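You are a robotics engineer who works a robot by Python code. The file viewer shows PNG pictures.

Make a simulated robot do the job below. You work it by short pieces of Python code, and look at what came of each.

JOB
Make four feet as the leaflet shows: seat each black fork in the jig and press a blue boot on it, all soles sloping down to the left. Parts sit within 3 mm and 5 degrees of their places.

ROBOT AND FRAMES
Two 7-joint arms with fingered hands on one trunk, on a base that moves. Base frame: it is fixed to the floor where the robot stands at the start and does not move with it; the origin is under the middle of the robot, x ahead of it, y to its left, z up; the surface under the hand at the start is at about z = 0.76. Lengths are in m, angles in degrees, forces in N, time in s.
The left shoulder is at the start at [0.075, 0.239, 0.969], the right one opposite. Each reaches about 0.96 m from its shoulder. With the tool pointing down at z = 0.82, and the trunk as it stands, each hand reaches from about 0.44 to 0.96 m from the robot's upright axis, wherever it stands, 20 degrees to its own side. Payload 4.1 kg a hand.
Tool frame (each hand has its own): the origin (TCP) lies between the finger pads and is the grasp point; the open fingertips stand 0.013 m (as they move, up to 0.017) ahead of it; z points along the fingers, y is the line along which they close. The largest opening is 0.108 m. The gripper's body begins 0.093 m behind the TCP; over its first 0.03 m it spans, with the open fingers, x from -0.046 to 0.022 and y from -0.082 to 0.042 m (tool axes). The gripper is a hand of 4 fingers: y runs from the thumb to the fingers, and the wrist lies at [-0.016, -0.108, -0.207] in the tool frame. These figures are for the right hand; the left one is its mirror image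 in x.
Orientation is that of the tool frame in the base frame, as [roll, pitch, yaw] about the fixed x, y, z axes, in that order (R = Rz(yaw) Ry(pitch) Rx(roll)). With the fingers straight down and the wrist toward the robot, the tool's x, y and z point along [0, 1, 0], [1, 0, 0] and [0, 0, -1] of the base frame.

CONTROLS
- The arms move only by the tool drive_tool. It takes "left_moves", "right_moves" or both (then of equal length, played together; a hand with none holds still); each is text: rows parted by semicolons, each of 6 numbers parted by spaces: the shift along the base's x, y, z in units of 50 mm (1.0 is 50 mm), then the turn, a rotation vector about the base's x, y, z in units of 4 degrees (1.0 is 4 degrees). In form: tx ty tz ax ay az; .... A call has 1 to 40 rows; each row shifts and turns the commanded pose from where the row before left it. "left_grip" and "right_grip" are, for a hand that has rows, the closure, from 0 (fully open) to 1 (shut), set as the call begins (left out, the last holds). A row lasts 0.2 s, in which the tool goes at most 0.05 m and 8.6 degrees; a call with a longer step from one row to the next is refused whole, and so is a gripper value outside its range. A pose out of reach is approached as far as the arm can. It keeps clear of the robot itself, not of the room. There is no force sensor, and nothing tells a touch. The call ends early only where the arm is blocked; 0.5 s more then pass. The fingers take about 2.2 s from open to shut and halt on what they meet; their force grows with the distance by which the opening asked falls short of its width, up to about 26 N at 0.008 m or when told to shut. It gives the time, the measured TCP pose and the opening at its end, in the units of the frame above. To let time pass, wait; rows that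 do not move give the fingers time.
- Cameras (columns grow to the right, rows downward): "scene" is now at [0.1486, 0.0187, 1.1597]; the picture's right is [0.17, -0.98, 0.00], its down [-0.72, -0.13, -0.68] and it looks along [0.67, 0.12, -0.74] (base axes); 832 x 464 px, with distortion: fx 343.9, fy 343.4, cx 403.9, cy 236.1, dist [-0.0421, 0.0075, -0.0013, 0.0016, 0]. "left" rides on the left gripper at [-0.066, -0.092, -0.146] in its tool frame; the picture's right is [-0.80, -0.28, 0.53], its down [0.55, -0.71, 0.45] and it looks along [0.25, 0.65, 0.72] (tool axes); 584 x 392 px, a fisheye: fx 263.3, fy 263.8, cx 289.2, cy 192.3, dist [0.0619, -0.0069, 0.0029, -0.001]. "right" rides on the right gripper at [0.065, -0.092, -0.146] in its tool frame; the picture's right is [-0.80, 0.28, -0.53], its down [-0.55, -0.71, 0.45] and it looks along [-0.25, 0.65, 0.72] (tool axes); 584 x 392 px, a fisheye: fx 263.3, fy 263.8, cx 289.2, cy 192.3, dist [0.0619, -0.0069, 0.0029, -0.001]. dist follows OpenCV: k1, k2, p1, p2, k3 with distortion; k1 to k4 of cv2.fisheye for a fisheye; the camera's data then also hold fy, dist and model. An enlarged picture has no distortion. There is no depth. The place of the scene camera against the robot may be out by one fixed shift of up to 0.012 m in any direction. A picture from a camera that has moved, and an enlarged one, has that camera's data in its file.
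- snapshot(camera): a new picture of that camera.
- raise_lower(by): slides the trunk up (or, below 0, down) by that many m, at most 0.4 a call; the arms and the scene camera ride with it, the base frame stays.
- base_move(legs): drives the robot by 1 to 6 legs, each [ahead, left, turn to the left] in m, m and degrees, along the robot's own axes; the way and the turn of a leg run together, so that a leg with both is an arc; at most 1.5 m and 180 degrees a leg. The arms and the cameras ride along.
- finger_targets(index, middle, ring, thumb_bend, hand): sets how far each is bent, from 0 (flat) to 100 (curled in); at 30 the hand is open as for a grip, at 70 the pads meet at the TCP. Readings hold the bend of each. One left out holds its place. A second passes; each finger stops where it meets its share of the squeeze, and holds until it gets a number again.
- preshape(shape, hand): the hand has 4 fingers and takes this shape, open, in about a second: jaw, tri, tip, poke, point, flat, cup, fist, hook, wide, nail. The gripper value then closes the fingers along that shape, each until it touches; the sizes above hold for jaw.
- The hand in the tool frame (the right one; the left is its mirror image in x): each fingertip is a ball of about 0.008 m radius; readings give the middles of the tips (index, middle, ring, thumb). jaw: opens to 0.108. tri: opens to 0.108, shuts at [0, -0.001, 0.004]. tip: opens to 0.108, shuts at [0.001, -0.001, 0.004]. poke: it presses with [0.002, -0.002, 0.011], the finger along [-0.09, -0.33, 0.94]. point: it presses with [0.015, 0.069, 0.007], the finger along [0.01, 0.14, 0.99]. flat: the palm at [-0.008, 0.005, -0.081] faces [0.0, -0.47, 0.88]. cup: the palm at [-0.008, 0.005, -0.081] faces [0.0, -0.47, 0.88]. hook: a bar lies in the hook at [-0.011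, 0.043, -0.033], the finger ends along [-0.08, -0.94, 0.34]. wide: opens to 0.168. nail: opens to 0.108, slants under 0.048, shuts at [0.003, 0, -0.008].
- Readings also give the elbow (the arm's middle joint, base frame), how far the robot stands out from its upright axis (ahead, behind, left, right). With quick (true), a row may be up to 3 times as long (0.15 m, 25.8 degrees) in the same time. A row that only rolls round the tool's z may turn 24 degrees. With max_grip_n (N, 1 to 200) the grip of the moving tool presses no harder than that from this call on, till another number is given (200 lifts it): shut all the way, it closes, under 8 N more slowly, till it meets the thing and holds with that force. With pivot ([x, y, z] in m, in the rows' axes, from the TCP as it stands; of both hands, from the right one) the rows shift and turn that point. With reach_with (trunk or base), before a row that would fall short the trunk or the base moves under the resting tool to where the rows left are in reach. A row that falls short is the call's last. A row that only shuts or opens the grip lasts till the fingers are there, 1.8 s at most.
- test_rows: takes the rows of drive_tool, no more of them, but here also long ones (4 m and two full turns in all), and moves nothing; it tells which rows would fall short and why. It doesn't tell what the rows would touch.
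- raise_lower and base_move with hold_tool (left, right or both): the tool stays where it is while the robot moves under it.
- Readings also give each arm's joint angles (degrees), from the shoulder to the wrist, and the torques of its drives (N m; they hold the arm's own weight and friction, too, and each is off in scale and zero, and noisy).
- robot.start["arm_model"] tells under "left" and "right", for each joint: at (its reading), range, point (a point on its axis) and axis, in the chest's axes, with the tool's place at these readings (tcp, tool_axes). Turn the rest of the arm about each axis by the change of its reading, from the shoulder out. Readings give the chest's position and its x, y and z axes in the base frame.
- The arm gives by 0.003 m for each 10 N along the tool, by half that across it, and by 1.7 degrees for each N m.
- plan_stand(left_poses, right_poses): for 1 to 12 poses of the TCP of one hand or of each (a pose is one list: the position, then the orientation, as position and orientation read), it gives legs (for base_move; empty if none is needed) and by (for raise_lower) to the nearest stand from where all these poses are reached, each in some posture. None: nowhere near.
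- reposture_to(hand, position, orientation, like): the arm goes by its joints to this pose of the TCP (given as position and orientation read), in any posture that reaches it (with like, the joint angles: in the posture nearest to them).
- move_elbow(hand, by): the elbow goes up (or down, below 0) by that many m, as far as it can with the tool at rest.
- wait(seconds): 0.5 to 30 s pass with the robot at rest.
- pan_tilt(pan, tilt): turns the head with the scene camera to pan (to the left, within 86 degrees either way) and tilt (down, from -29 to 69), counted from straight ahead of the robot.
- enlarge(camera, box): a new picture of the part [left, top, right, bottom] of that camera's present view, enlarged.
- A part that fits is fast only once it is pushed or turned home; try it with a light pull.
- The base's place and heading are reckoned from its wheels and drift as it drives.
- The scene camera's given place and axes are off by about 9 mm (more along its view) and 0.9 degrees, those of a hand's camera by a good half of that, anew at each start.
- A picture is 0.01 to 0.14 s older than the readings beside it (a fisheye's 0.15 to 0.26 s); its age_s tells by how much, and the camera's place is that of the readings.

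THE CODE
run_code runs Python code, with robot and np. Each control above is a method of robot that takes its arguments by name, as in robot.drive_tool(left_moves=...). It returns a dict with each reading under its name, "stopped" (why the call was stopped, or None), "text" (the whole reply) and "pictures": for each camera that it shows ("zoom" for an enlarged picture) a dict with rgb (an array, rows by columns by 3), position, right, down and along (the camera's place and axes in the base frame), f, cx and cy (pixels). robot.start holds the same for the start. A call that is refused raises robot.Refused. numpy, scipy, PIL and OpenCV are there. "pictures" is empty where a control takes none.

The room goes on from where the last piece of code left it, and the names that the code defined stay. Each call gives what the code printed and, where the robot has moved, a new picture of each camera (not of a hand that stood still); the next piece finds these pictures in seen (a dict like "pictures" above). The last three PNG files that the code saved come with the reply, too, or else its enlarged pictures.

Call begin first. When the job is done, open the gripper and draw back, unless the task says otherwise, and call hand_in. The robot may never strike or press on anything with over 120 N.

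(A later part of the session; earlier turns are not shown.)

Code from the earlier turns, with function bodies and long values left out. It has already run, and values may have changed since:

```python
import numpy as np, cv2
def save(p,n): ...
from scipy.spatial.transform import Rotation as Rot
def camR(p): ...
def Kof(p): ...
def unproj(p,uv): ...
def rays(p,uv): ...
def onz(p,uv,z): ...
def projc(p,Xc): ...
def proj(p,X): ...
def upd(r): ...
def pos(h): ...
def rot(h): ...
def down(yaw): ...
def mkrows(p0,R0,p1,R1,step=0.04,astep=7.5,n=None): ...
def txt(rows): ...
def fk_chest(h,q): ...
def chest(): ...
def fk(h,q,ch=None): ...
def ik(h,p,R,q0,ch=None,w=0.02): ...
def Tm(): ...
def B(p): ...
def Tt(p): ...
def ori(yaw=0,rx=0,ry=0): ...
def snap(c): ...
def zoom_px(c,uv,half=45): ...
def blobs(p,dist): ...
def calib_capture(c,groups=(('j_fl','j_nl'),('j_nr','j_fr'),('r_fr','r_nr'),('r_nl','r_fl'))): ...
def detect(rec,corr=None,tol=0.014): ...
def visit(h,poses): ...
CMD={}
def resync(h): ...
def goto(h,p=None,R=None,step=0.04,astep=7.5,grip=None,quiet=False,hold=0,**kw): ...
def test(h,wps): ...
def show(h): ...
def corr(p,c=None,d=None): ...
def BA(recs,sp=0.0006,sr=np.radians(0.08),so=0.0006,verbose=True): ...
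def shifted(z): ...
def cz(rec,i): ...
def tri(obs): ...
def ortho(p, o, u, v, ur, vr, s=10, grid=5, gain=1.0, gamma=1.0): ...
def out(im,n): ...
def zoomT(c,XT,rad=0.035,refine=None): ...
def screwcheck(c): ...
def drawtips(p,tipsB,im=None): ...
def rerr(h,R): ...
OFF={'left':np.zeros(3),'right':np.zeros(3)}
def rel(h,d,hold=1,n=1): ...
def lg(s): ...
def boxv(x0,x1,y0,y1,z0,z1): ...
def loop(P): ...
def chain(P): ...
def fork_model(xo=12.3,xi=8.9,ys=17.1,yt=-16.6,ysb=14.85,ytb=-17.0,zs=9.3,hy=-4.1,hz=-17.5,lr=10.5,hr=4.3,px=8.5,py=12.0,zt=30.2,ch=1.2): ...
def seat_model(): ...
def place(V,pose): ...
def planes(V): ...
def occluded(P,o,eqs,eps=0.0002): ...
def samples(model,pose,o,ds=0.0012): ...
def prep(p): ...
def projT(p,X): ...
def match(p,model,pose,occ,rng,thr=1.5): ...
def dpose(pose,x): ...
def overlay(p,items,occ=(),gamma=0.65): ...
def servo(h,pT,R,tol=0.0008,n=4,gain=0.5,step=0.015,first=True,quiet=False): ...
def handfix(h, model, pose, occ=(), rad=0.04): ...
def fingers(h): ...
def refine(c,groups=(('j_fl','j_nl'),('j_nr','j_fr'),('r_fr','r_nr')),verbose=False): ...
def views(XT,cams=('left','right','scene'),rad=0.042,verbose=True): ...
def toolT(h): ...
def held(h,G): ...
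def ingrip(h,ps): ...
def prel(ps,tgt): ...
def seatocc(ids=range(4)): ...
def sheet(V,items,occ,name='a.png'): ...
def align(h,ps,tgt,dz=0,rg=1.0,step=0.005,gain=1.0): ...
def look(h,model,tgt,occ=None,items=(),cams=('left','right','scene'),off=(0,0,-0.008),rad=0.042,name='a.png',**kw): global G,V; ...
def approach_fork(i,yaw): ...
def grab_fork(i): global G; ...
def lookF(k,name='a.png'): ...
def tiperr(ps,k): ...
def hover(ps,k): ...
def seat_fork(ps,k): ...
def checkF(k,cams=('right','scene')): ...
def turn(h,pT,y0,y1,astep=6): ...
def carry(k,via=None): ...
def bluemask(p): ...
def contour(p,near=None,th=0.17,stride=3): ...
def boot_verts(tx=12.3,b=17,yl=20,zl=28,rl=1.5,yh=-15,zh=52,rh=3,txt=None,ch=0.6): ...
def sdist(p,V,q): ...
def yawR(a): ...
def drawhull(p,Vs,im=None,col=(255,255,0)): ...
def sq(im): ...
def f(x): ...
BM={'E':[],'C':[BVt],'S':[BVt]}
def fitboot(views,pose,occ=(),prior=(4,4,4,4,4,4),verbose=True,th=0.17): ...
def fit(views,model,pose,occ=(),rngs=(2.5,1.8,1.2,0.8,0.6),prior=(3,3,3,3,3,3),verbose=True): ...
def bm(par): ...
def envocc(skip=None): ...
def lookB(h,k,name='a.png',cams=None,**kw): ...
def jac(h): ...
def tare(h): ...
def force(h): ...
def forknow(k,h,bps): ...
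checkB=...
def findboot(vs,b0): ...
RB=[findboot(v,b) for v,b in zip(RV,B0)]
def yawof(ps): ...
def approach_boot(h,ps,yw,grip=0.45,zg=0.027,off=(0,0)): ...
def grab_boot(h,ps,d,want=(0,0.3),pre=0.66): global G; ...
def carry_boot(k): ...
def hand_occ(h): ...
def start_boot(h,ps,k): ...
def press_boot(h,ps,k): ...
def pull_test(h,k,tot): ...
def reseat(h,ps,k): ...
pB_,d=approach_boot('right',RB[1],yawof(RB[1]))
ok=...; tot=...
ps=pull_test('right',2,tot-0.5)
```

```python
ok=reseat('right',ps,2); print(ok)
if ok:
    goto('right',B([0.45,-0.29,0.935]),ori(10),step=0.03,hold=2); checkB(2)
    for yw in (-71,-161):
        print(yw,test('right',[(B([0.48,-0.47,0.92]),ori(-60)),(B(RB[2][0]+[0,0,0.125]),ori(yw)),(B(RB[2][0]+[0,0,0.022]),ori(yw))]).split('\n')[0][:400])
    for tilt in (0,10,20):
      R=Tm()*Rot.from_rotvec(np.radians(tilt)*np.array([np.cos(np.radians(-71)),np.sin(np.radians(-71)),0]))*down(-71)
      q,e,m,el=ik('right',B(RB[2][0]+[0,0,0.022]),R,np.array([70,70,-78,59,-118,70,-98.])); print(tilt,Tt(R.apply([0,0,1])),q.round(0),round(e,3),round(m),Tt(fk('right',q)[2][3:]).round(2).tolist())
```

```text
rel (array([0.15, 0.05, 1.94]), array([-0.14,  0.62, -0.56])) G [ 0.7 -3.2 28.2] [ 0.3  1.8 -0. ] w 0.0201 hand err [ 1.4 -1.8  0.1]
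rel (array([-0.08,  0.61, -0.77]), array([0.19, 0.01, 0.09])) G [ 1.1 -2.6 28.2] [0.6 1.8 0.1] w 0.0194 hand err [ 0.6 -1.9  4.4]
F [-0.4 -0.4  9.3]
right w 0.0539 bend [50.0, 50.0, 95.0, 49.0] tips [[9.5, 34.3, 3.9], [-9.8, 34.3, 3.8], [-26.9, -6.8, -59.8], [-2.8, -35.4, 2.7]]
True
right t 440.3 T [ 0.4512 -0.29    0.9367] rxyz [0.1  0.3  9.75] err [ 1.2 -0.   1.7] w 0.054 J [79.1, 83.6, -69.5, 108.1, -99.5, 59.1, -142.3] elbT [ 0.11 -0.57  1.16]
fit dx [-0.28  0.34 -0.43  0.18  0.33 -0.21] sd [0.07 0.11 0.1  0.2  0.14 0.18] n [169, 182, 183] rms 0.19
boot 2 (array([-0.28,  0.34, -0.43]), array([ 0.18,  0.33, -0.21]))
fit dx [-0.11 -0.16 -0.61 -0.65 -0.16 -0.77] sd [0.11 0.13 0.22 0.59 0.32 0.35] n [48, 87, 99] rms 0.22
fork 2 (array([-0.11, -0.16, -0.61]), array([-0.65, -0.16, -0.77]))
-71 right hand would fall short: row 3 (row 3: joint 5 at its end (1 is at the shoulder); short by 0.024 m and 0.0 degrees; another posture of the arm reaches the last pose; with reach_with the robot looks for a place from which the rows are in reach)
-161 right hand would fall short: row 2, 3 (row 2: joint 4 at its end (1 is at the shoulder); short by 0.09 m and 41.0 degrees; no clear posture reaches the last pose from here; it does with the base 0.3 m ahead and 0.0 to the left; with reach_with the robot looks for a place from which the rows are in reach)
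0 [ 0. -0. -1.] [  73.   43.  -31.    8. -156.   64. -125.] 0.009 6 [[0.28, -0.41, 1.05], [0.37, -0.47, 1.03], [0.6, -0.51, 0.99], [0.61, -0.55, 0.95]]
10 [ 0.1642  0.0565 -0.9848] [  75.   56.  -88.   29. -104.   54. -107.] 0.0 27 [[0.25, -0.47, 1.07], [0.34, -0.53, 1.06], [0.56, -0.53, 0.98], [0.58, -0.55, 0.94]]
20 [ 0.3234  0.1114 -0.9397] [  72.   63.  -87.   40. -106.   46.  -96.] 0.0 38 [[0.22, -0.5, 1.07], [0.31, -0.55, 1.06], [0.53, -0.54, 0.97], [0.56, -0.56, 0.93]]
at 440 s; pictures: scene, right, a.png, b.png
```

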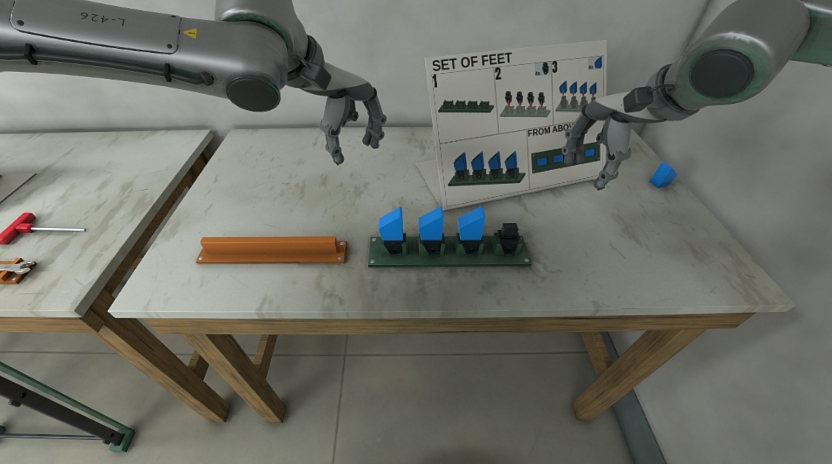

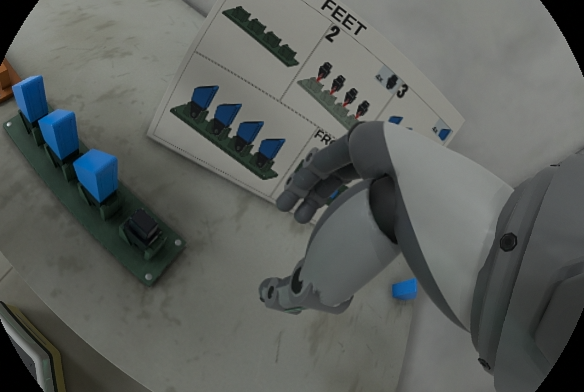

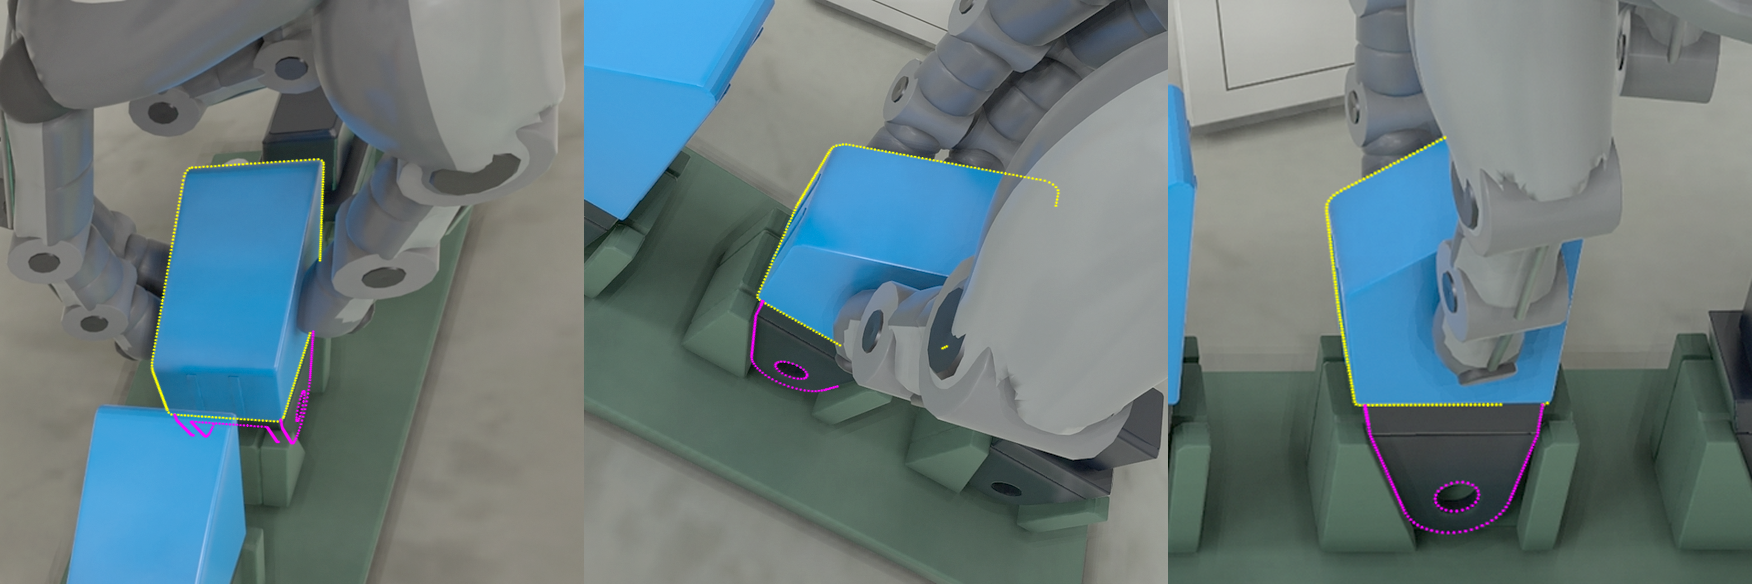

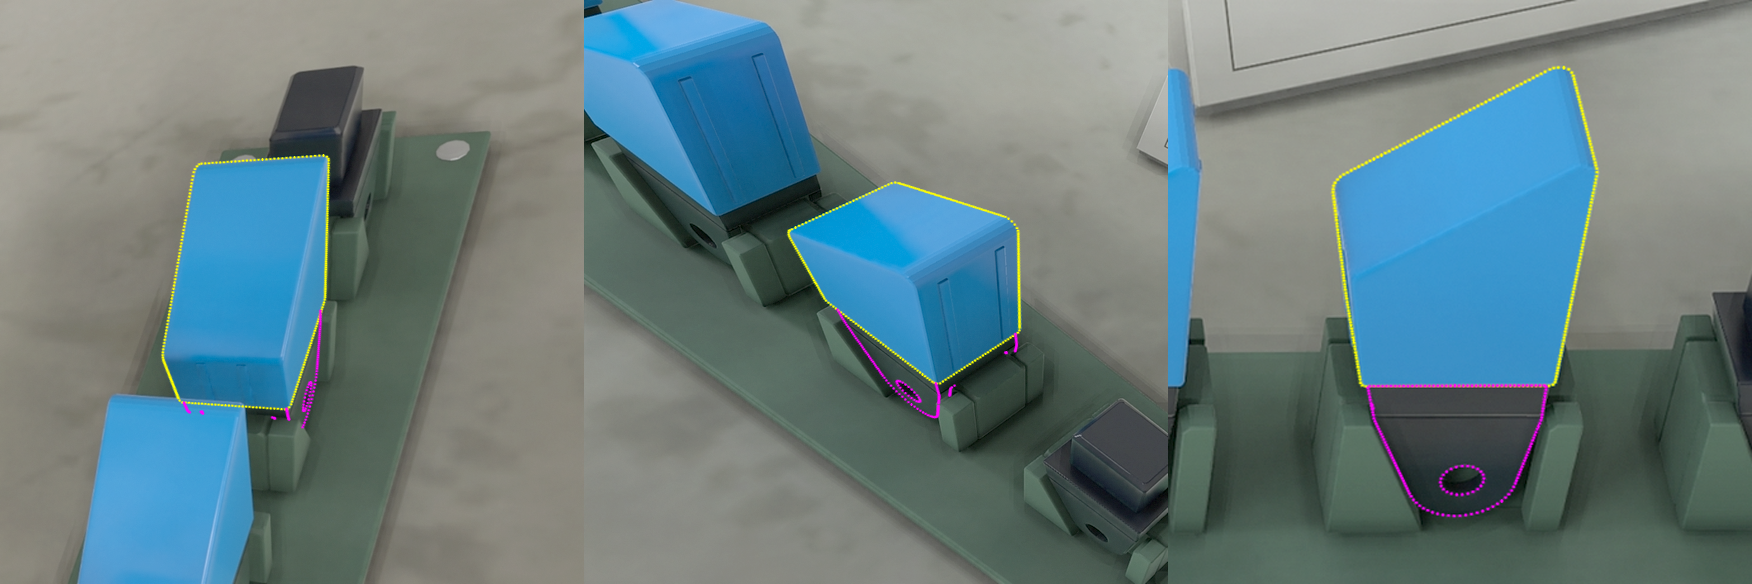

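```python
def tilted(yw,tilt): return Tm()*Rot.from_rotvec(np.radians(tilt)*np.array([np.cos(np.radians(yw)),np.sin(np.radians(yw)),0]))*down(yw)
ywC=yawof(RB[2])+90; RC_=tilted(ywC,15); pg=RB[2][0]+RB[2][1].apply([0,0.0018,0])+[0,0,0.021]
pS=np.array([0.46,-0.43,0.781])
wp=[(B([0.50,-0.48,0.92]),ori(-60)),(B(pg+[0,0,0.125]),RC_),(B(pg),RC_),(B(pg+[0,0,0.06]),RC_),(B([0.52,-0.52,0.85]),RC_),(B(pS+[0,0,0.06]),tilted(ywC+62,15)),(B(pS),tilted(ywC+62,15))]
resync('right'); t=test('right',wp); print(t[:400])
q=np.array([70,70,-78,59,-118,70,-98.])
for p,R in wp[2:]:
    q,e,m,el=ik('right',p,R,q); print(q.round(0),round(e,3),round(m),Tt(fk('right',q)[2][3:]).round(2).tolist())
if t.startswith('every'):
    goto('right',*wp[0],step=0.03,astep=6,grip=0.33); goto('right',*wp[1],step=0.025,astep=5,hold=2); fingers('right')
    z=zoomT('right',RB[2][0]+[0,0,0.025],rad=0.05)
    pC=fit([z],BM,RB[2],hand_occ('right'),rngs=(4,2.5,1.8,1.2,0.8,0.6),prior=(3,3,0.3,0.1,0.1,3)); print(pC[0],yawof(pC))
    out(overlay(z,[(BM,pC)],hand_occ('right')),'a.png')
```

```text
every row is in reach
right fingertips at the last pose, as now bent (base frame): [[0.589, -0.281, 0.778], [0.591, -0.298, 0.774], [0.553, -0.337, 0.831], [0.522, -0.301, 0.776]]
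[  73.   59.  -87.   34. -104.   50. -102.] 0.0 32 [[0.23, -0.49, 1.07], [0.33, -0.54, 1.06], [0.55, -0.53, 0.98], [0.57, -0.56, 0.93]]
[  78.   63.  -88.   38. -104.   55. -103.] 0.0 36 [[0.22, -0.5, 1.1], [0.32, -0.55, 1.1], [0.55, -0.53, 1.04], [0.57, -0.56, 0.99]]
[  80.   82.  -88.   87. -118.   69.  -72.] 0.0 46 [[0.13, -0.56, 1.15], [0.24, -0.56, 1.14], [0.42, -0.44, 1.05], [0.44, -0.47, 1.0]]
[  52.   92.  -62.   96.  -91.   37. -145.] 0.0 27 [[0.04, -0.6, 1.12], [0.15, -0.61, 1.1], [0.34, -0.48, 1.04], [0.38, -0.48, 0.99]]
[  54.   89.  -72.   95.  -94.   30. -143.] 0.0 29 [[0.06, -0.6, 1.1], [0.16, -0.6, 1.07], [0.34, -0.48, 0.98], [0.38, -0.48, 0.93]]
right t 443.3 T [ 0.4984 -0.4802  0.9196] rxyz [ -0.1    0.   -59.95] err [-1.6 -0.2 -0.4] w 0.0706 J [82.4, 80.4, -75.7, 88.6, -115.1, 86.9, -93.9] elbT [ 0.13 -0.55  1.16]
right t 445.4 T [ 0.6457 -0.617   0.9043] rxyz [ 15.1   -0.1  -71.08] err [-1.6 -3.8 -1.8] w 0.0706 J [77.9, 65.7, -70.7, 40.3, -114.3, 64.3, -107.8] elbT [ 0.21 -0.5   1.12]
right w 0.0706 bend [43.0, 43.0, 95.0, 45.0] tips [[9.7, 43.0, 4.4], [-8.7, 44.1, 3.8], [-26.9, -6.8, -59.8], [-4.7, -43.9, 2.9]]
fit dx [ 2.88 -2.57  0.09  0.    0.02 -0.86] sd [0.1  0.16 0.36 0.12 0.12 0.35] n [137] rms 0.21
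[ 0.6496 -0.6141  0.7602] -161.86253468969565
at 445 s; pictures: scene, right, a.png
```

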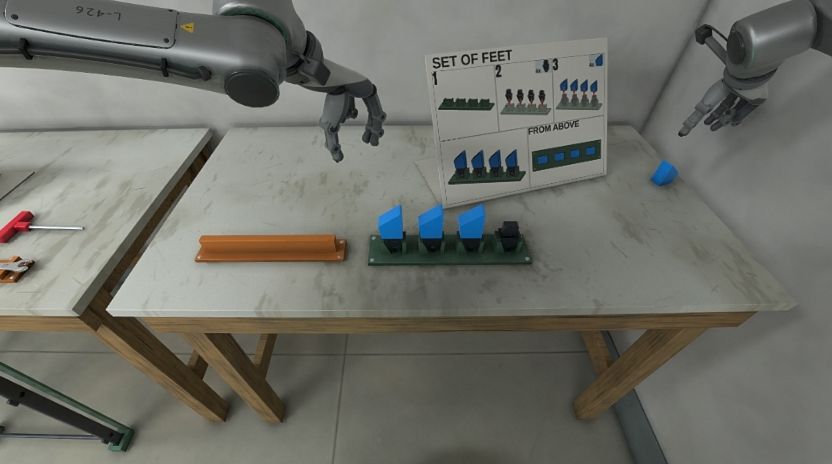

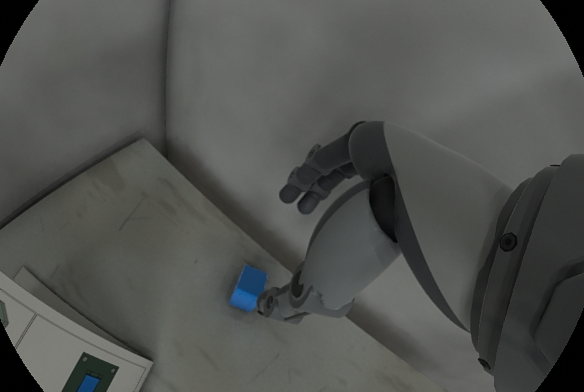

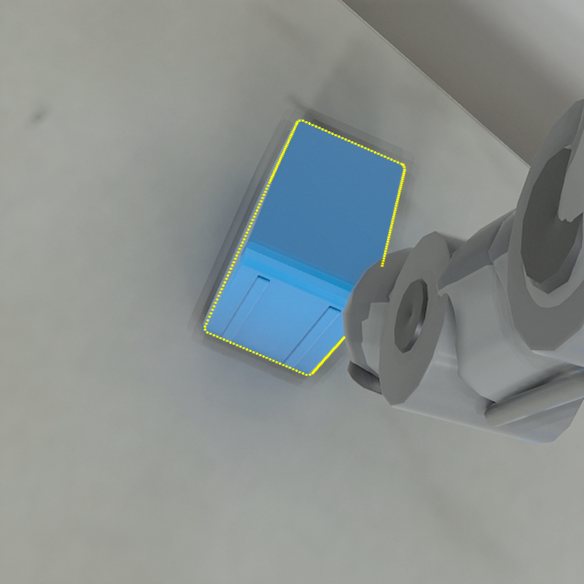

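```python
pC=(np.r_[pC[0][:2],0.7601],yawR(yawof(pC))); ywC=yawof(pC)+90; RC_=tilted(ywC,15)
pg=pC[0]+pC[1].apply([0.001,0.0018,0])+[0,0,0.022]
OFF['right']=CMD['right'][0]-pos('right')
servo('right',pg+[0,0,0.06],RC_,tol=0.0015,n=2); servo('right',pg,RC_,step=0.008)
z=zoomT('right',pC[0]+[0,0,0.025],rad=0.055)
p2=fit([z],BM,pC,hand_occ('right'),prior=(1.5,1.5,0.7,0.2,0.2,1)); d=p2[1].inv().apply(Tt(pos('right'))-p2[0])*1000; print(d)
out(overlay(z,[(BM,p2)],hand_occ('right')),'a.png')
zs=zoomT('scene',pC[0]+[0,0,0.03],rad=0.07); save(zs,'b.png')
```

```text
right at [ 0.6487 -0.6159  0.8429] err [-0.5  0.2  0.8] [-0.12  0.07 -0.32] off [1.1 1.9 0.8] w 0.0706 J [73.5, 62.7, -71.6, 38.3, -115.2, 60.0, -104.4]
right at [ 0.6486 -0.6164  0.782 ] err [-0.6 -0.4 -0.1] [ 0.03 -0.41 -0.12] off [1.  1.8 0.7] w 0.0706 J [69.0, 59.8, -71.9, 35.6, -115.6, 54.6, -102.5]
fit dx [ 0.14  0.9   0.58  0.01 -0.13  1.06] sd [0.13 0.28 0.47 0.24 0.22 0.39] n [153] rms 0.2
[ 2.0563  2.7506 21.326 ]
at 452 s; pictures: scene, right, a.png, b.png
```

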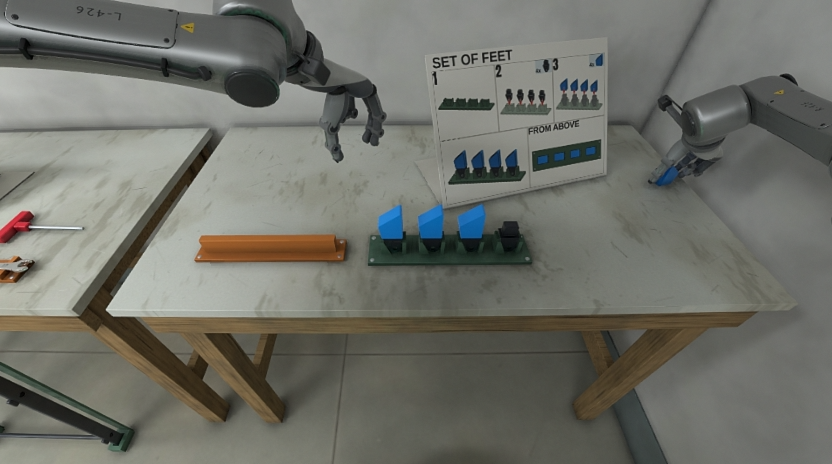

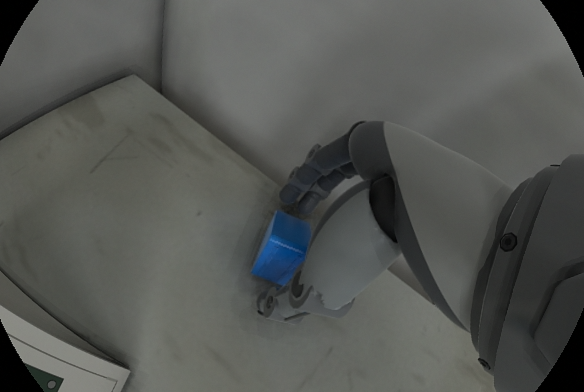

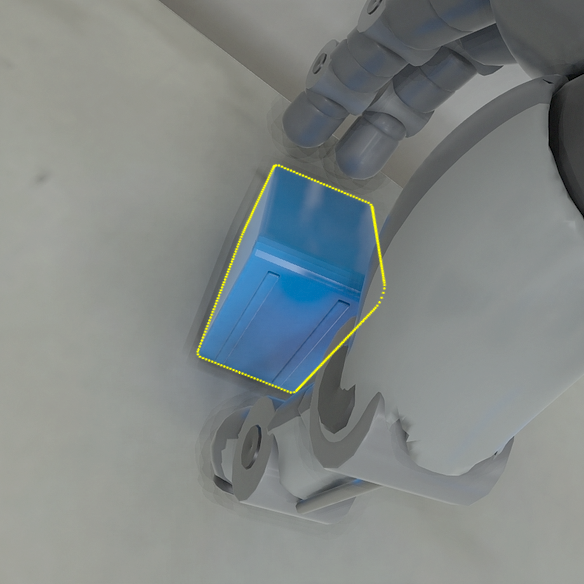

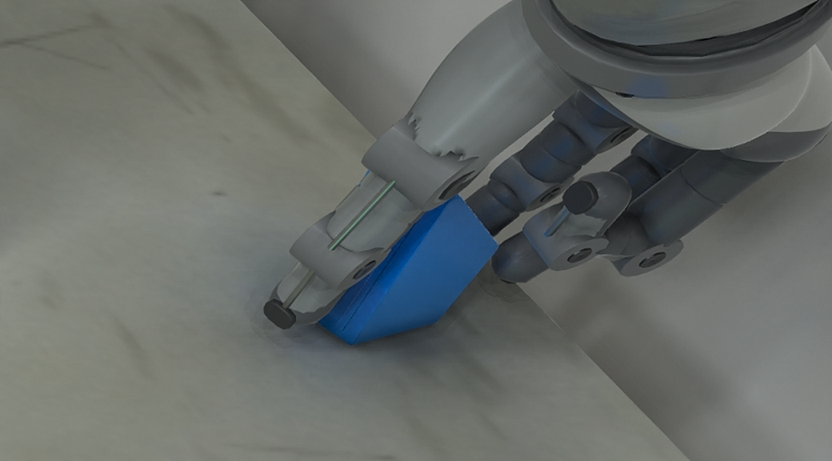

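```python
rel('right',p2[1].apply([-1.4,-0.8,0]))
goto('right',grip=0.52,quiet=True); goto('right',grip=1.0,max_grip_n=10,quiet=True,hold=2); fingers('right')
G=ingrip('right',p2)
goto('right',CMD['right'][0]+[0,0,0.02],step=0.004,hold=2); fingers('right')
ps=held('right',G); z=zoomT('right',ps[0]+[0,0,0.025],rad=0.055); zs=zoomT('scene',ps[0]+[0,0,0.03],rad=0.07)
ps=fit([z],BM,ps,hand_occ('right'),rngs=(4,2.5,1.8,1.2,0.8,0.6),prior=(2,2,2,3,3,3)); G=ingrip('right',ps); print(ps[0],ps[1].as_euler('xyz',degrees=True))
out(overlay(z,[(BM,ps)],hand_occ('right')),'a.png'); out(overlay(zs,[(BM,ps)]),'b.png')
```

```text
right w 0.0364 bend [57.0, 58.0, 100.0, 56.0] tips [[9.3, 25.0, 3.9], [-10.1, 24.5, 3.8], [-26.5, -5.8, -69.4], [-2.2, -26.6, 2.5]]
right t 458.0 T [ 0.6496 -0.6152  0.8032] rxyz [ 15.4   -0.1  -71.98] err [-1.6 -2.1  0.4] w 0.036 J [70.5, 60.9, -71.9, 36.8, -115.4, 56.3, -102.9] elbT [ 0.22 -0.49  1.07]
right w 0.036 bend [57.0, 58.0, 100.0, 56.0] tips [[9.3, 25.0, 3.9], [-10.1, 24.5, 3.8], [-27.5, -4.4, -71.2], [-2.2, -26.6, 2.5]]
fit dx [-0.71 -0.38  0.37 -0.56  0.79 -0.16] sd [0.21 0.64 1.02 2.65 1.15 0.54] n [74] rms 0.17
[ 0.6475 -0.6151  0.7811] [   0.302    -0.8073 -160.966 ]
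at 458 s; pictures: scene, right, a.png, b.png
```

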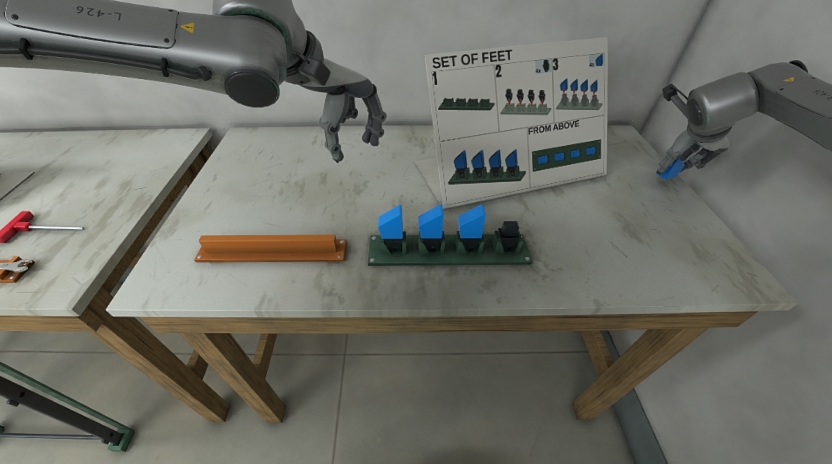

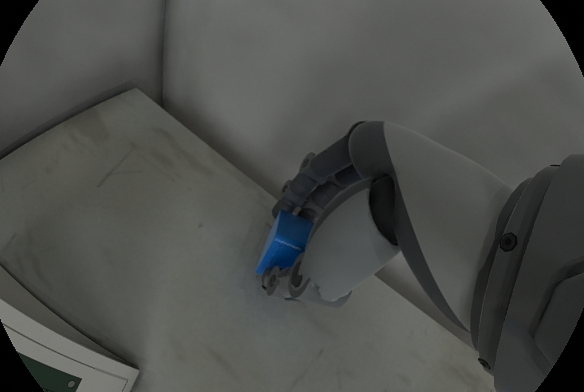

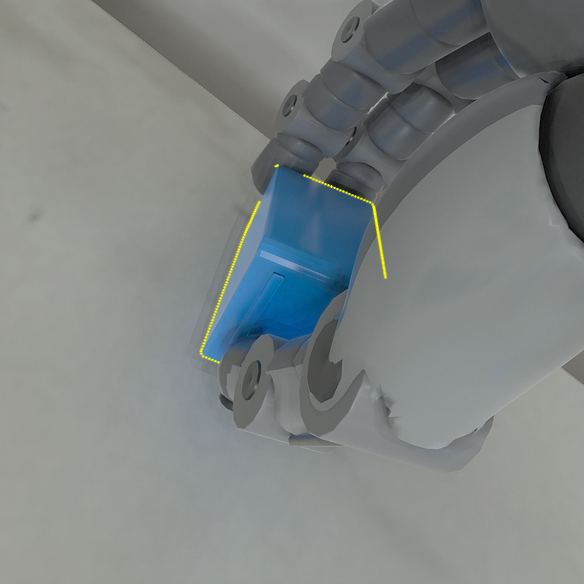

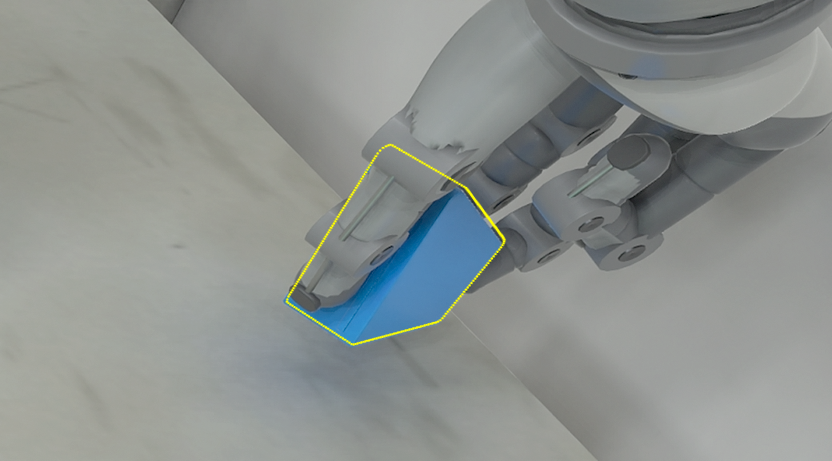

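```python
goto('right',B([0.52,-0.52,0.815]),RC_,step=0.02,quiet=True)
RS=tilted(ywC+62,15)
goto('right',B([0.46,-0.42,0.80]),RS,step=0.02,astep=5,hold=2); fingers('right')
def lookheld(rad=0.055):
    global G
    ps=held('right',G); z=zoomT('right',ps[0]+[0,0,0.025],rad=rad,refine=refine('right')); zs=zoomT('scene',ps[0]+[0,0,0.03],rad=0.06,refine=refine('scene'))
    ps=fit([z,zs],BM,ps,hand_occ('right'),rngs=(3,2.5,1.8,1.2,0.8,0.6),prior=(2,2,2,3,3,3)); G=ingrip('right',ps); print(ps[0],ps[1].as_euler('xyz',degrees=True))
    sheet({0:z,1:zs},[(BM,ps)],hand_occ('right')); return ps
ps=lookheld()
```

```text
right t 464.7 T [ 0.4583 -0.4214  0.7995] rxyz [15.2   0.   -9.85] err [-1.7 -1.4 -0.5] w 0.0354 J [60.6, 90.7, -78.3, 97.1, -95.1, 29.3, -138.9] elbT [ 0.06 -0.59  1.13]
right w 0.0354 bend [58.0, 58.0, 100.0, 56.0] tips [[8.8, 23.6, 4.8], [-9.1, 23.9, 3.9], [-27.5, -4.4, -71.2], [-2.2, -26.6, 2.5]]
fit dx [-3.71  1.79  1.34  1.62 -0.81  0.67] sd [0.32 0.14 0.22 0.46 0.5  0.38] n [85, 138] rms 0.28
[ 0.4535 -0.4215  0.7788] [  0.7667   0.7151 -98.1698]
at 465 s; pictures: scene, right, a.png
```

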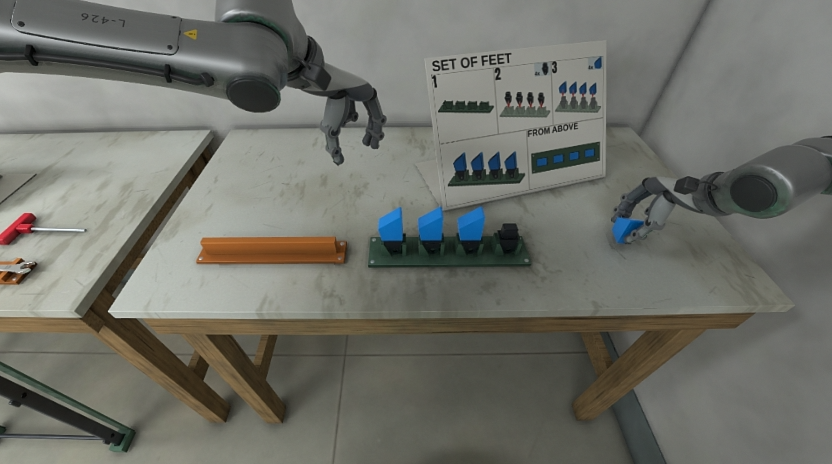

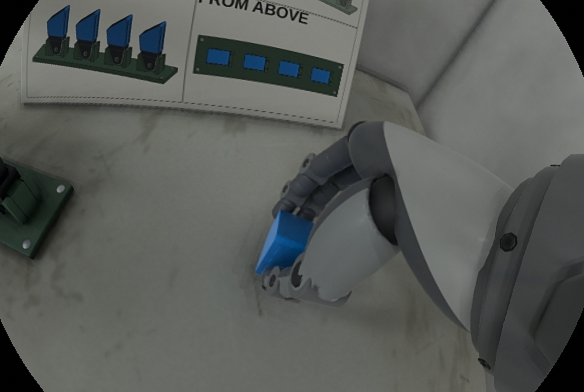

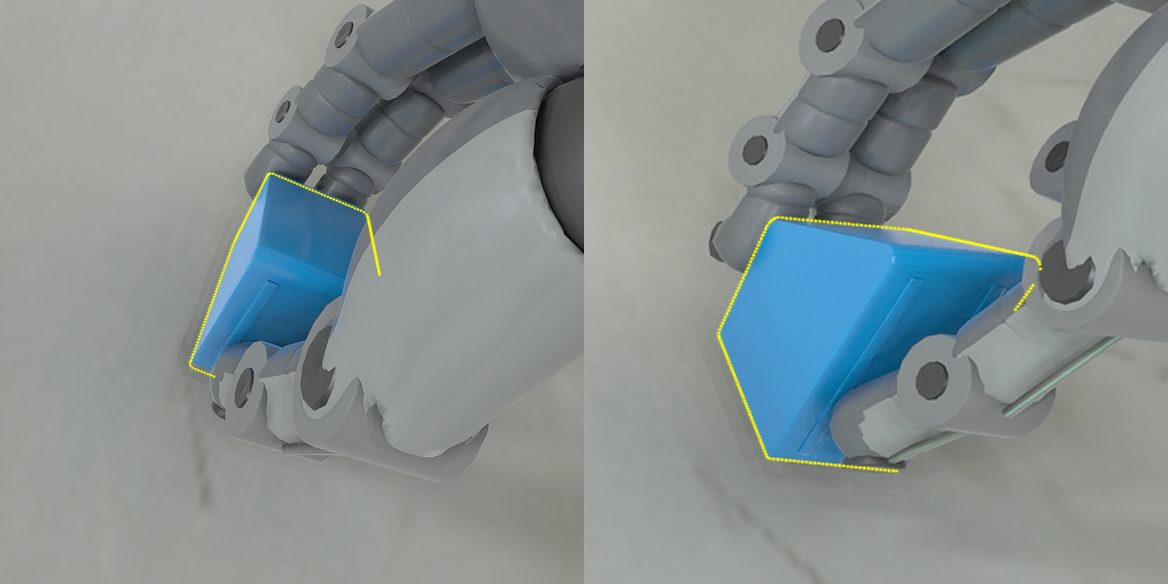

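```python
tare('right')
rel('right',[0,0,-14],n=5); ps=lookheld(); print(force('right'))
rel('right',[0,0,-(ps[0][2]-0.7601)*1000-1.2],n=3); print(force('right')); ps=lookheld()
if ps[0][2]<0.7612:
    goto('right',grip=0.33,quiet=True,hold=2); fingers('right')
    goto('right',CMD['right'][0]+[0,0,0.11],step=0.012,hold=1)
    pD=(np.r_[ps[0][:2],0.7601],yawR(ps[1].as_euler('xyz',degrees=True)[2]))
    zs=zoomT('scene',pD[0]+[0,0,0.03],rad=0.06,refine=refine('scene'))
    pD=fit([zs],BM,pD,[],rngs=(4,2.5,1.8,1.2,0.8,0.6),prior=(3,3,0.3,0.1,0.1,3)); out(overlay(zs,[(BM,pD)]),'b.png'); print(pD[0],yawof(pD))
```

```text
fit dx [ 3.08 -1.39 -1.42 -0.32  0.4  -0.03] sd [0.27 0.14 0.24 0.45 0.41 0.38] n [70, 120] rms 0.19
[ 0.4555 -0.4223  0.7609] [  0.4176   0.3384 -98.1989]
[ 1.4  0.4 -2. ]
[-0.   0.1 -0. ]
fit dx [-0.36 -0.32 -0.26  0.2  -0.08 -0.01] sd [0.25 0.14 0.22 0.43 0.37 0.35] n [74, 121] rms 0.18
[ 0.455  -0.4222  0.7602] [  0.4726   0.5522 -98.2115]
right w 0.0741 bend [43.0, 43.0, 95.0, 42.0] tips [[9.7, 44.2, 4.2], [-8.5, 43.2, 5.0], [-26.2, -7.8, -60.2], [-4.6, -44.1, 3.4]]
right t 472.1 T [ 0.4589 -0.4232  0.8922] rxyz [15.2  -0.1  -9.78] err [-1.1 -3.2 -1.8] w 0.0741 J [65.6, 95.5, -72.7, 98.8, -87.2, 39.3, -143.8] elbT [ 0.04 -0.6   1.16]
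fit dx [-0.87  0.31  0.05  0.01 -0.03  0.92] sd [0.38 0.35 0.37 0.12 0.12 0.48] n [184] rms 0.16
[ 0.4542 -0.4219  0.7602] -97.2894076190998
at 472 s; pictures: scene, right, a.png, b.png
```

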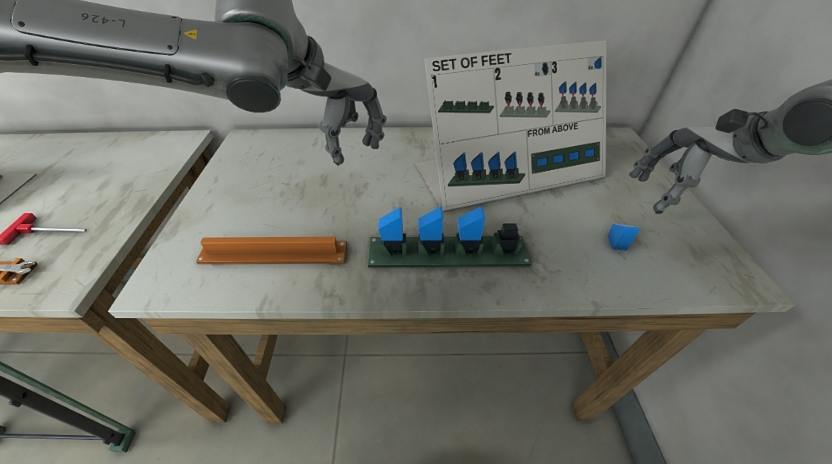

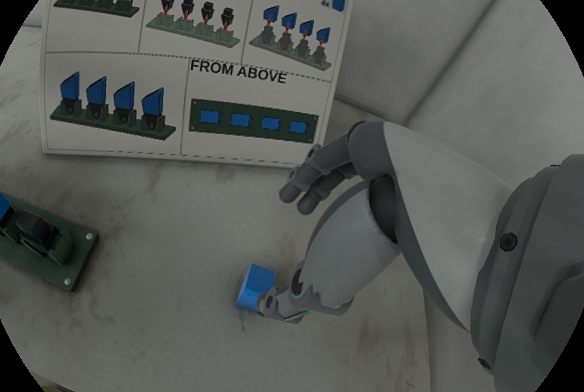

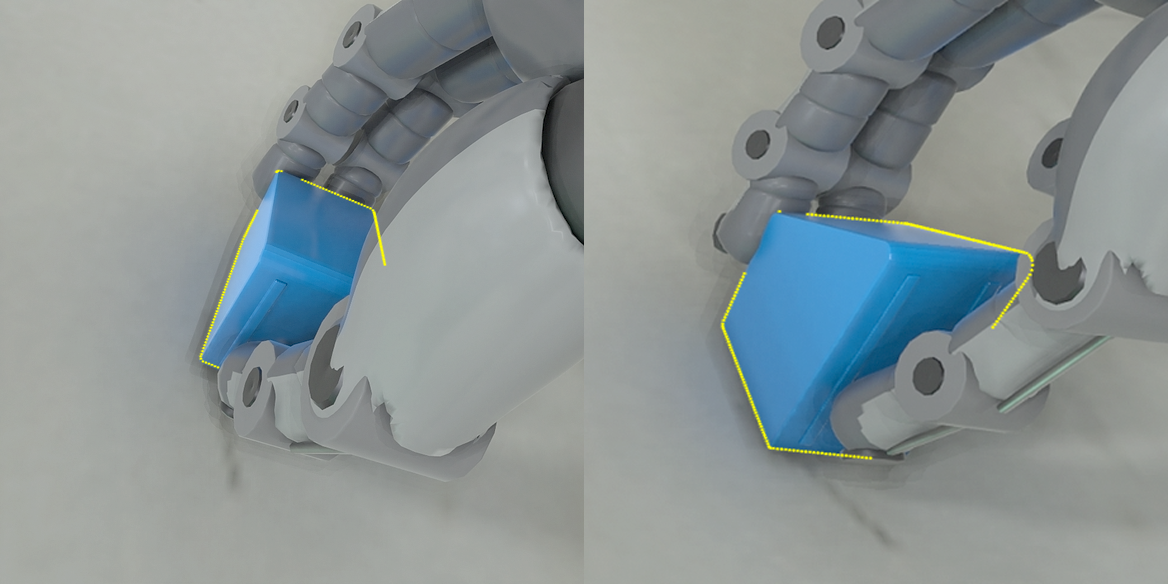

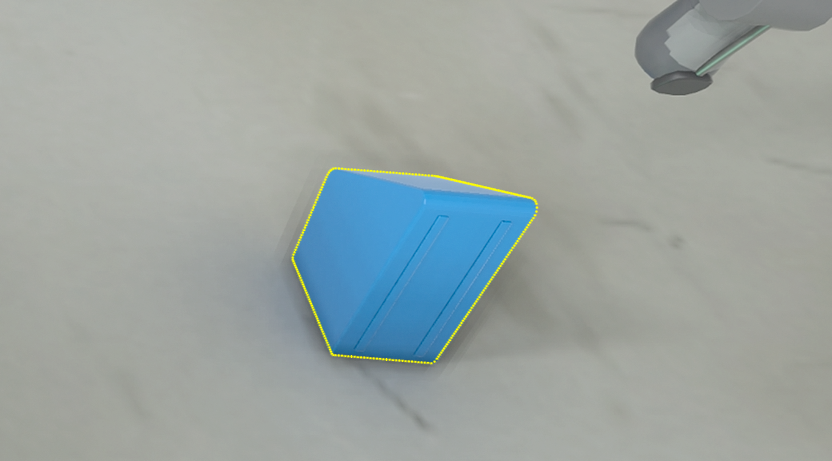

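```python
resync('right'); pD=(np.r_[pD[0][:2],0.7601],yawR(yawof(pD)))
print(test('right',[(B(pD[0]+[0,0,0.125]),ori(yawof(pD))),(B(pD[0]+[0,0,0.027]),ori(yawof(pD)))]).split('\n')[0][:300])
pD,d=approach_boot('right',pD,yawof(pD)); show('right')
```

```text
every row is in reach
fit dx [-0.65 -1.61  0.39  0.06  0.01 -0.69] sd [0.14 0.14 0.35 0.12 0.12 0.41] n [184] rms 0.14
right at [ 0.4543 -0.4227  0.8357] err [0.8 0.9 0.6] [0.24 0.27 0.14] off [ 1.  -0.6 -0.8] w 0.0598 J [84.6, 68.7, -89.0, 87.6, -106.7, 101.2, -48.9]
right at [ 0.4534 -0.4234  0.7871] err [-0.1  0.2  0. ] [-0.32 -0.16 -0.46] off [ 0.8 -2.  -0.2] w 0.0598 J [80.5, 66.4, -90.0, 86.5, -109.1, 97.7, -45.8]
fit dx [ 0.32  0.25  1.19  0.1   0.07 -0.29] sd [0.24 0.26 0.55 0.23 0.24 0.5 ] n [124] rms 0.14
hand rel boot [ 0.1 -0.5 25.8] boot yaw -98.27777660866609
right t 480.0 T [ 0.4534 -0.4234  0.7871] rxyz [  0.2   -0.3  -97.75] err [-0.9  2.2  0.2] w 0.0598 J [80.5, 66.4, -90.0, 86.5, -109.1, 97.7, -45.8] elbT [ 0.21 -0.51  1.12]
at 480 s; pictures: scene, right, a.png
```

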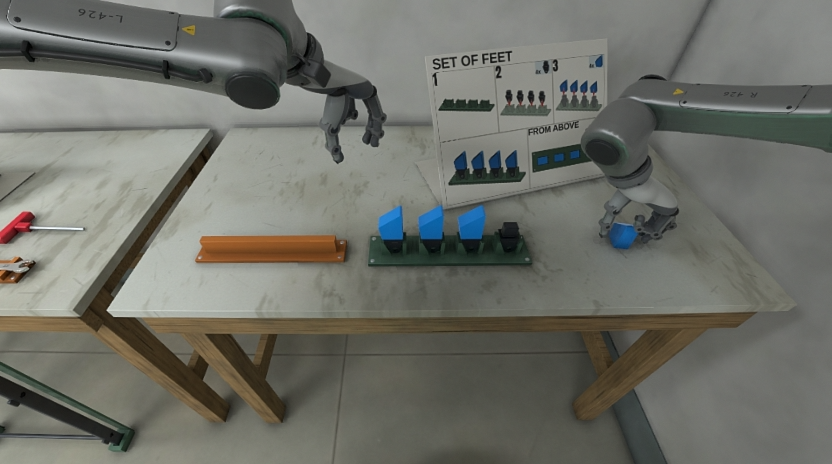

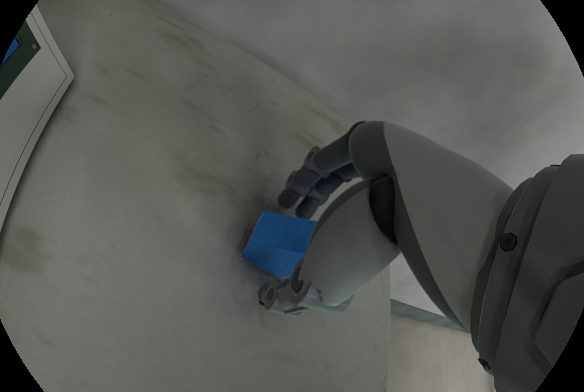

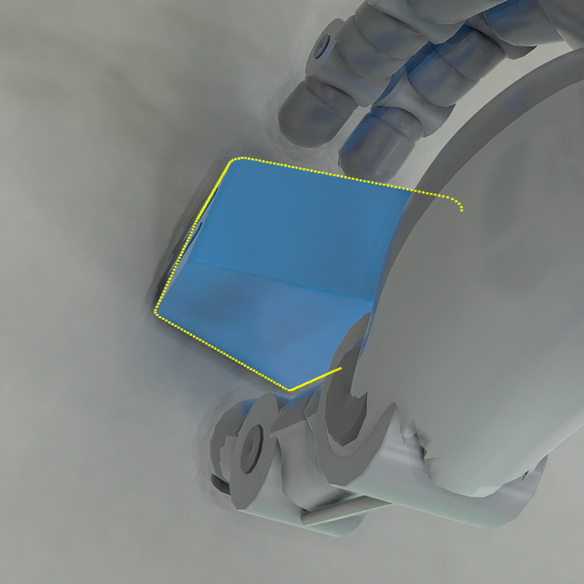

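```python
grab_boot('right',pD,d,want=(0,0.3))
resync('left'); goto('left',B([0.48,0.01,0.955]),ori(-40),step=0.03,hold=1)
ps=carry_boot(3)
```

```text
right w 0.0212 bend [62.0, 63.0, 99.0, 61.0] tips [[9.9, 17.5, 4.5], [-10.4, 18.1, 3.7], [-27.1, -8.0, -65.9], [-1.0, -20.7, 3.1]]
right w 0.0188 bend [63.0, 63.0, 100.0, 60.0] tips [[9.4, 16.8, 4.5], [-9.2, 17.0, 3.8], [-26.5, -3.4, -71.5], [-0.8, -19.8, 3.0]]
right t 488.5 T [ 0.4544 -0.4242  0.9268] rxyz [  0.2   -0.3  -97.75] err [-0.5  1.4 -0.5] w 0.0186 J [95.8, 71.4, -92.8, 87.1, -101.6, 105.9, -53.0] elbT [ 0.19 -0.51  1.2 ]
right w 0.0186 bend [63.0, 63.0, 100.0, 60.0] tips [[9.4, 16.8, 4.5], [-9.2, 17.0, 3.8], [-26.5, -3.4, -71.5], [-0.8, -19.8, 3.0]]
left t 489.8 T [0.4795 0.0107 0.9546] rxyz [  0.1    0.   -40.05] err [-0.5  0.7 -0.4] w 0.0544 J [100.5, 53.8, -89.8, 117.6, 71.2, -49.8, 57.0] elbT [0.27 0.41 1.21]
right t 495.2 T [ 0.4311 -0.1854  0.9259] rxyz [0.1  0.2  0.05] err [-1.5  2.9  0.9] w 0.0186 J [98.1, 70.5, -86.5, 115.6, -108.9, 66.7, -107.7] elbT [ 0.19 -0.5   1.21]
right at [ 0.4337 -0.1899  0.868 ] err [ 0.3 -1.6 -1. ] [0.1  0.2  0.05] off [-0.4 -2.  -0.3] w 0.0185 J [93.2, 68.3, -89.3, 116.2, -116.6, 63.4, -103.0]
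fit dx [-2.41  2.83 -0.18 -0.39  0.78  0.74] sd [0.14 0.13 0.13 0.33 0.24 0.29] n [158, 100, 105] rms 0.16
rel (array([-0.41,  0.75, 31.6 ]), array([-0.69,  1.37,  0.27])) G [ 2.  -1.4 27.5] [-0.8  1.2  0.2] w 0.0185 hand err [ 0.7  0.3 -0.7]
at 498 s; pictures: scene, right, left, a.png
```

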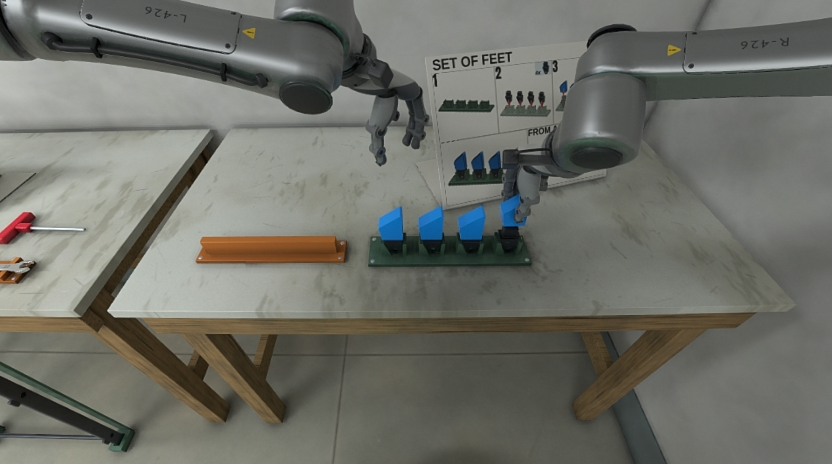

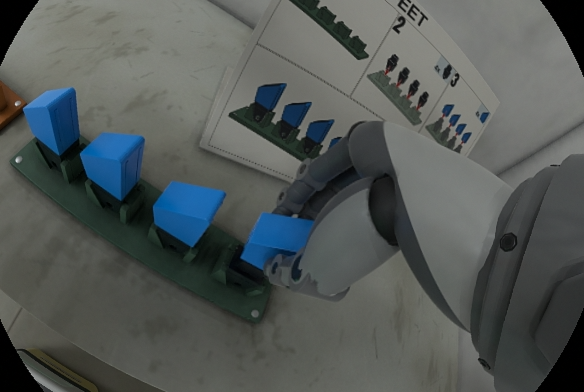

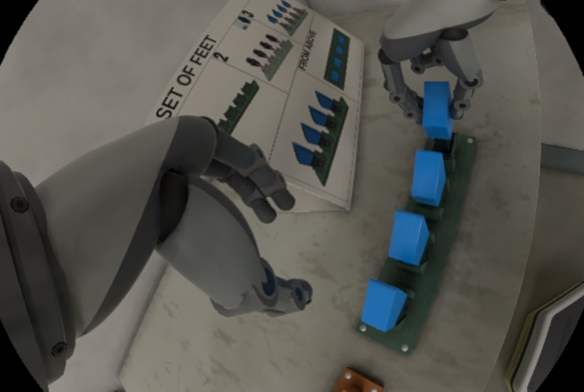

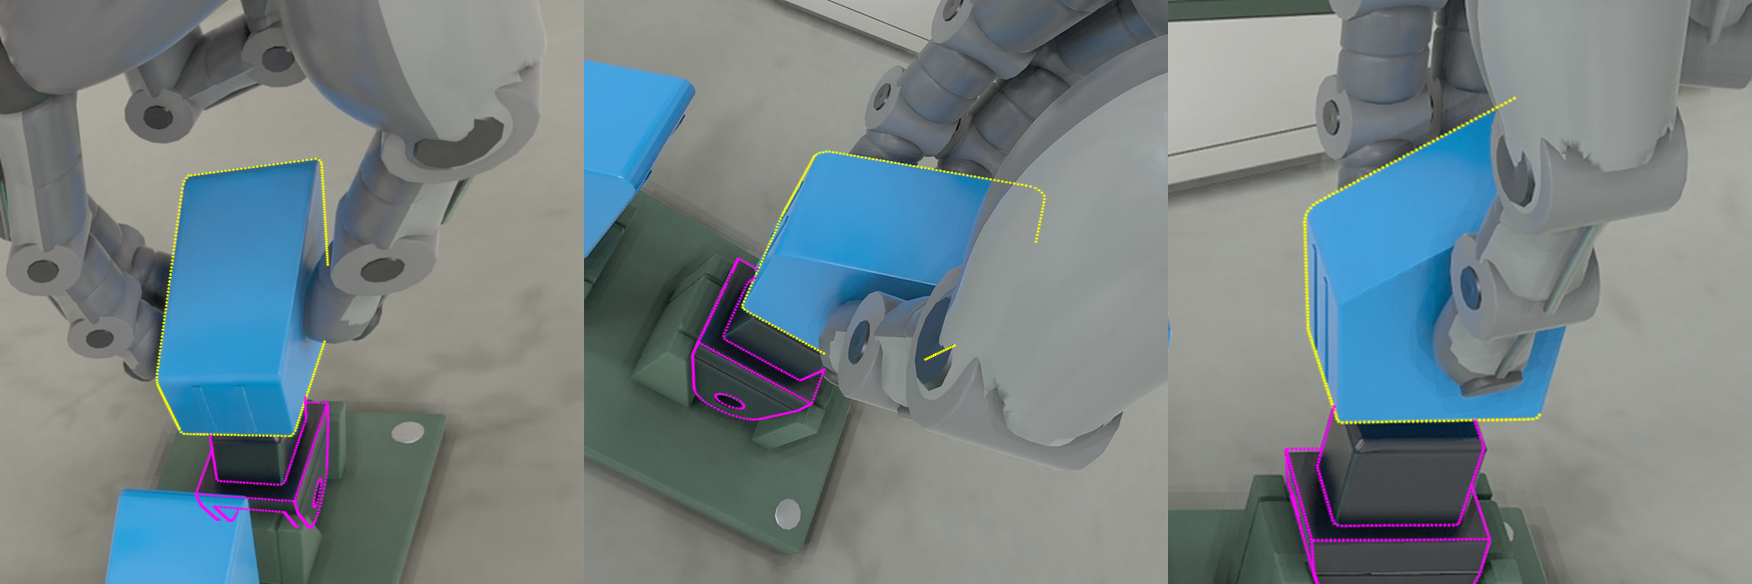

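```python
ps,ok=start_boot('right',ps,3); print(ok)
if ok:
    ps,tot,ok=press_boot('right',ps,3); print(tot,ok)
```

```text
rel (array([-0.97, -0.14, 24.58]), array([-0.65, -0.06,  0.24])) G [ 1.3 -1.6 27.3] [-0.9  1.2  0.3] w 0.0186 hand err [-0.2  1.2 -0.3]
rel (array([-0.85,  0.07, 23.47]), array([-0.04,  0.15, -0.27])) G [ 1.  -1.7 28. ] [-0.8  1.2  0.3] w 0.0186 hand err [-0.5  1.5 -0.2]
rel (array([-0.77, -0.19, 14.  ]), array([ 0.19,  0.08, -0.14])) G [ 1.4 -1.1 28. ] [-0.6  1.2  0.4] w 0.0187 hand err [-1.4  0.8 -0.2]
F [ 0.   0.5 -0.5]
True
rel (array([-0.43,  0.05,  6.78]), array([ 0.13, -0.15, -0.8 ])) G [ 1.6 -2.8 28.2] [-0.7  1.  -0.2] w 0.0188 hand err [0.2 0.8 0.8]
F [ 0.6  0.1 -0.2]
rel (array([ 0.12,  0.78, -0.62]), array([0.28, 0.03, 0.85])) G [ 1.1 -1.4 28.4] [-0.4  1.1  0.9] w 0.0187 hand err [-0.9  2.   1.9]
F [ 0.1 -1.2  2.4]
F [ 1.8 -2.7  8.4]
F [ 0.3 -1.5 12.7]
F [-0.3 -3.8 19.7]
rel (array([ 0.07,  0.47, -1.09]), array([-0.32,  0.03,  0.16])) G [ 0.1 -1.6 26. ] [-1.1  1.3  0.1] w 0.0199 hand err [-0.9  2.7  8. ]
9 True
at 509 s; pictures: scene, right, b.png, a.png
```

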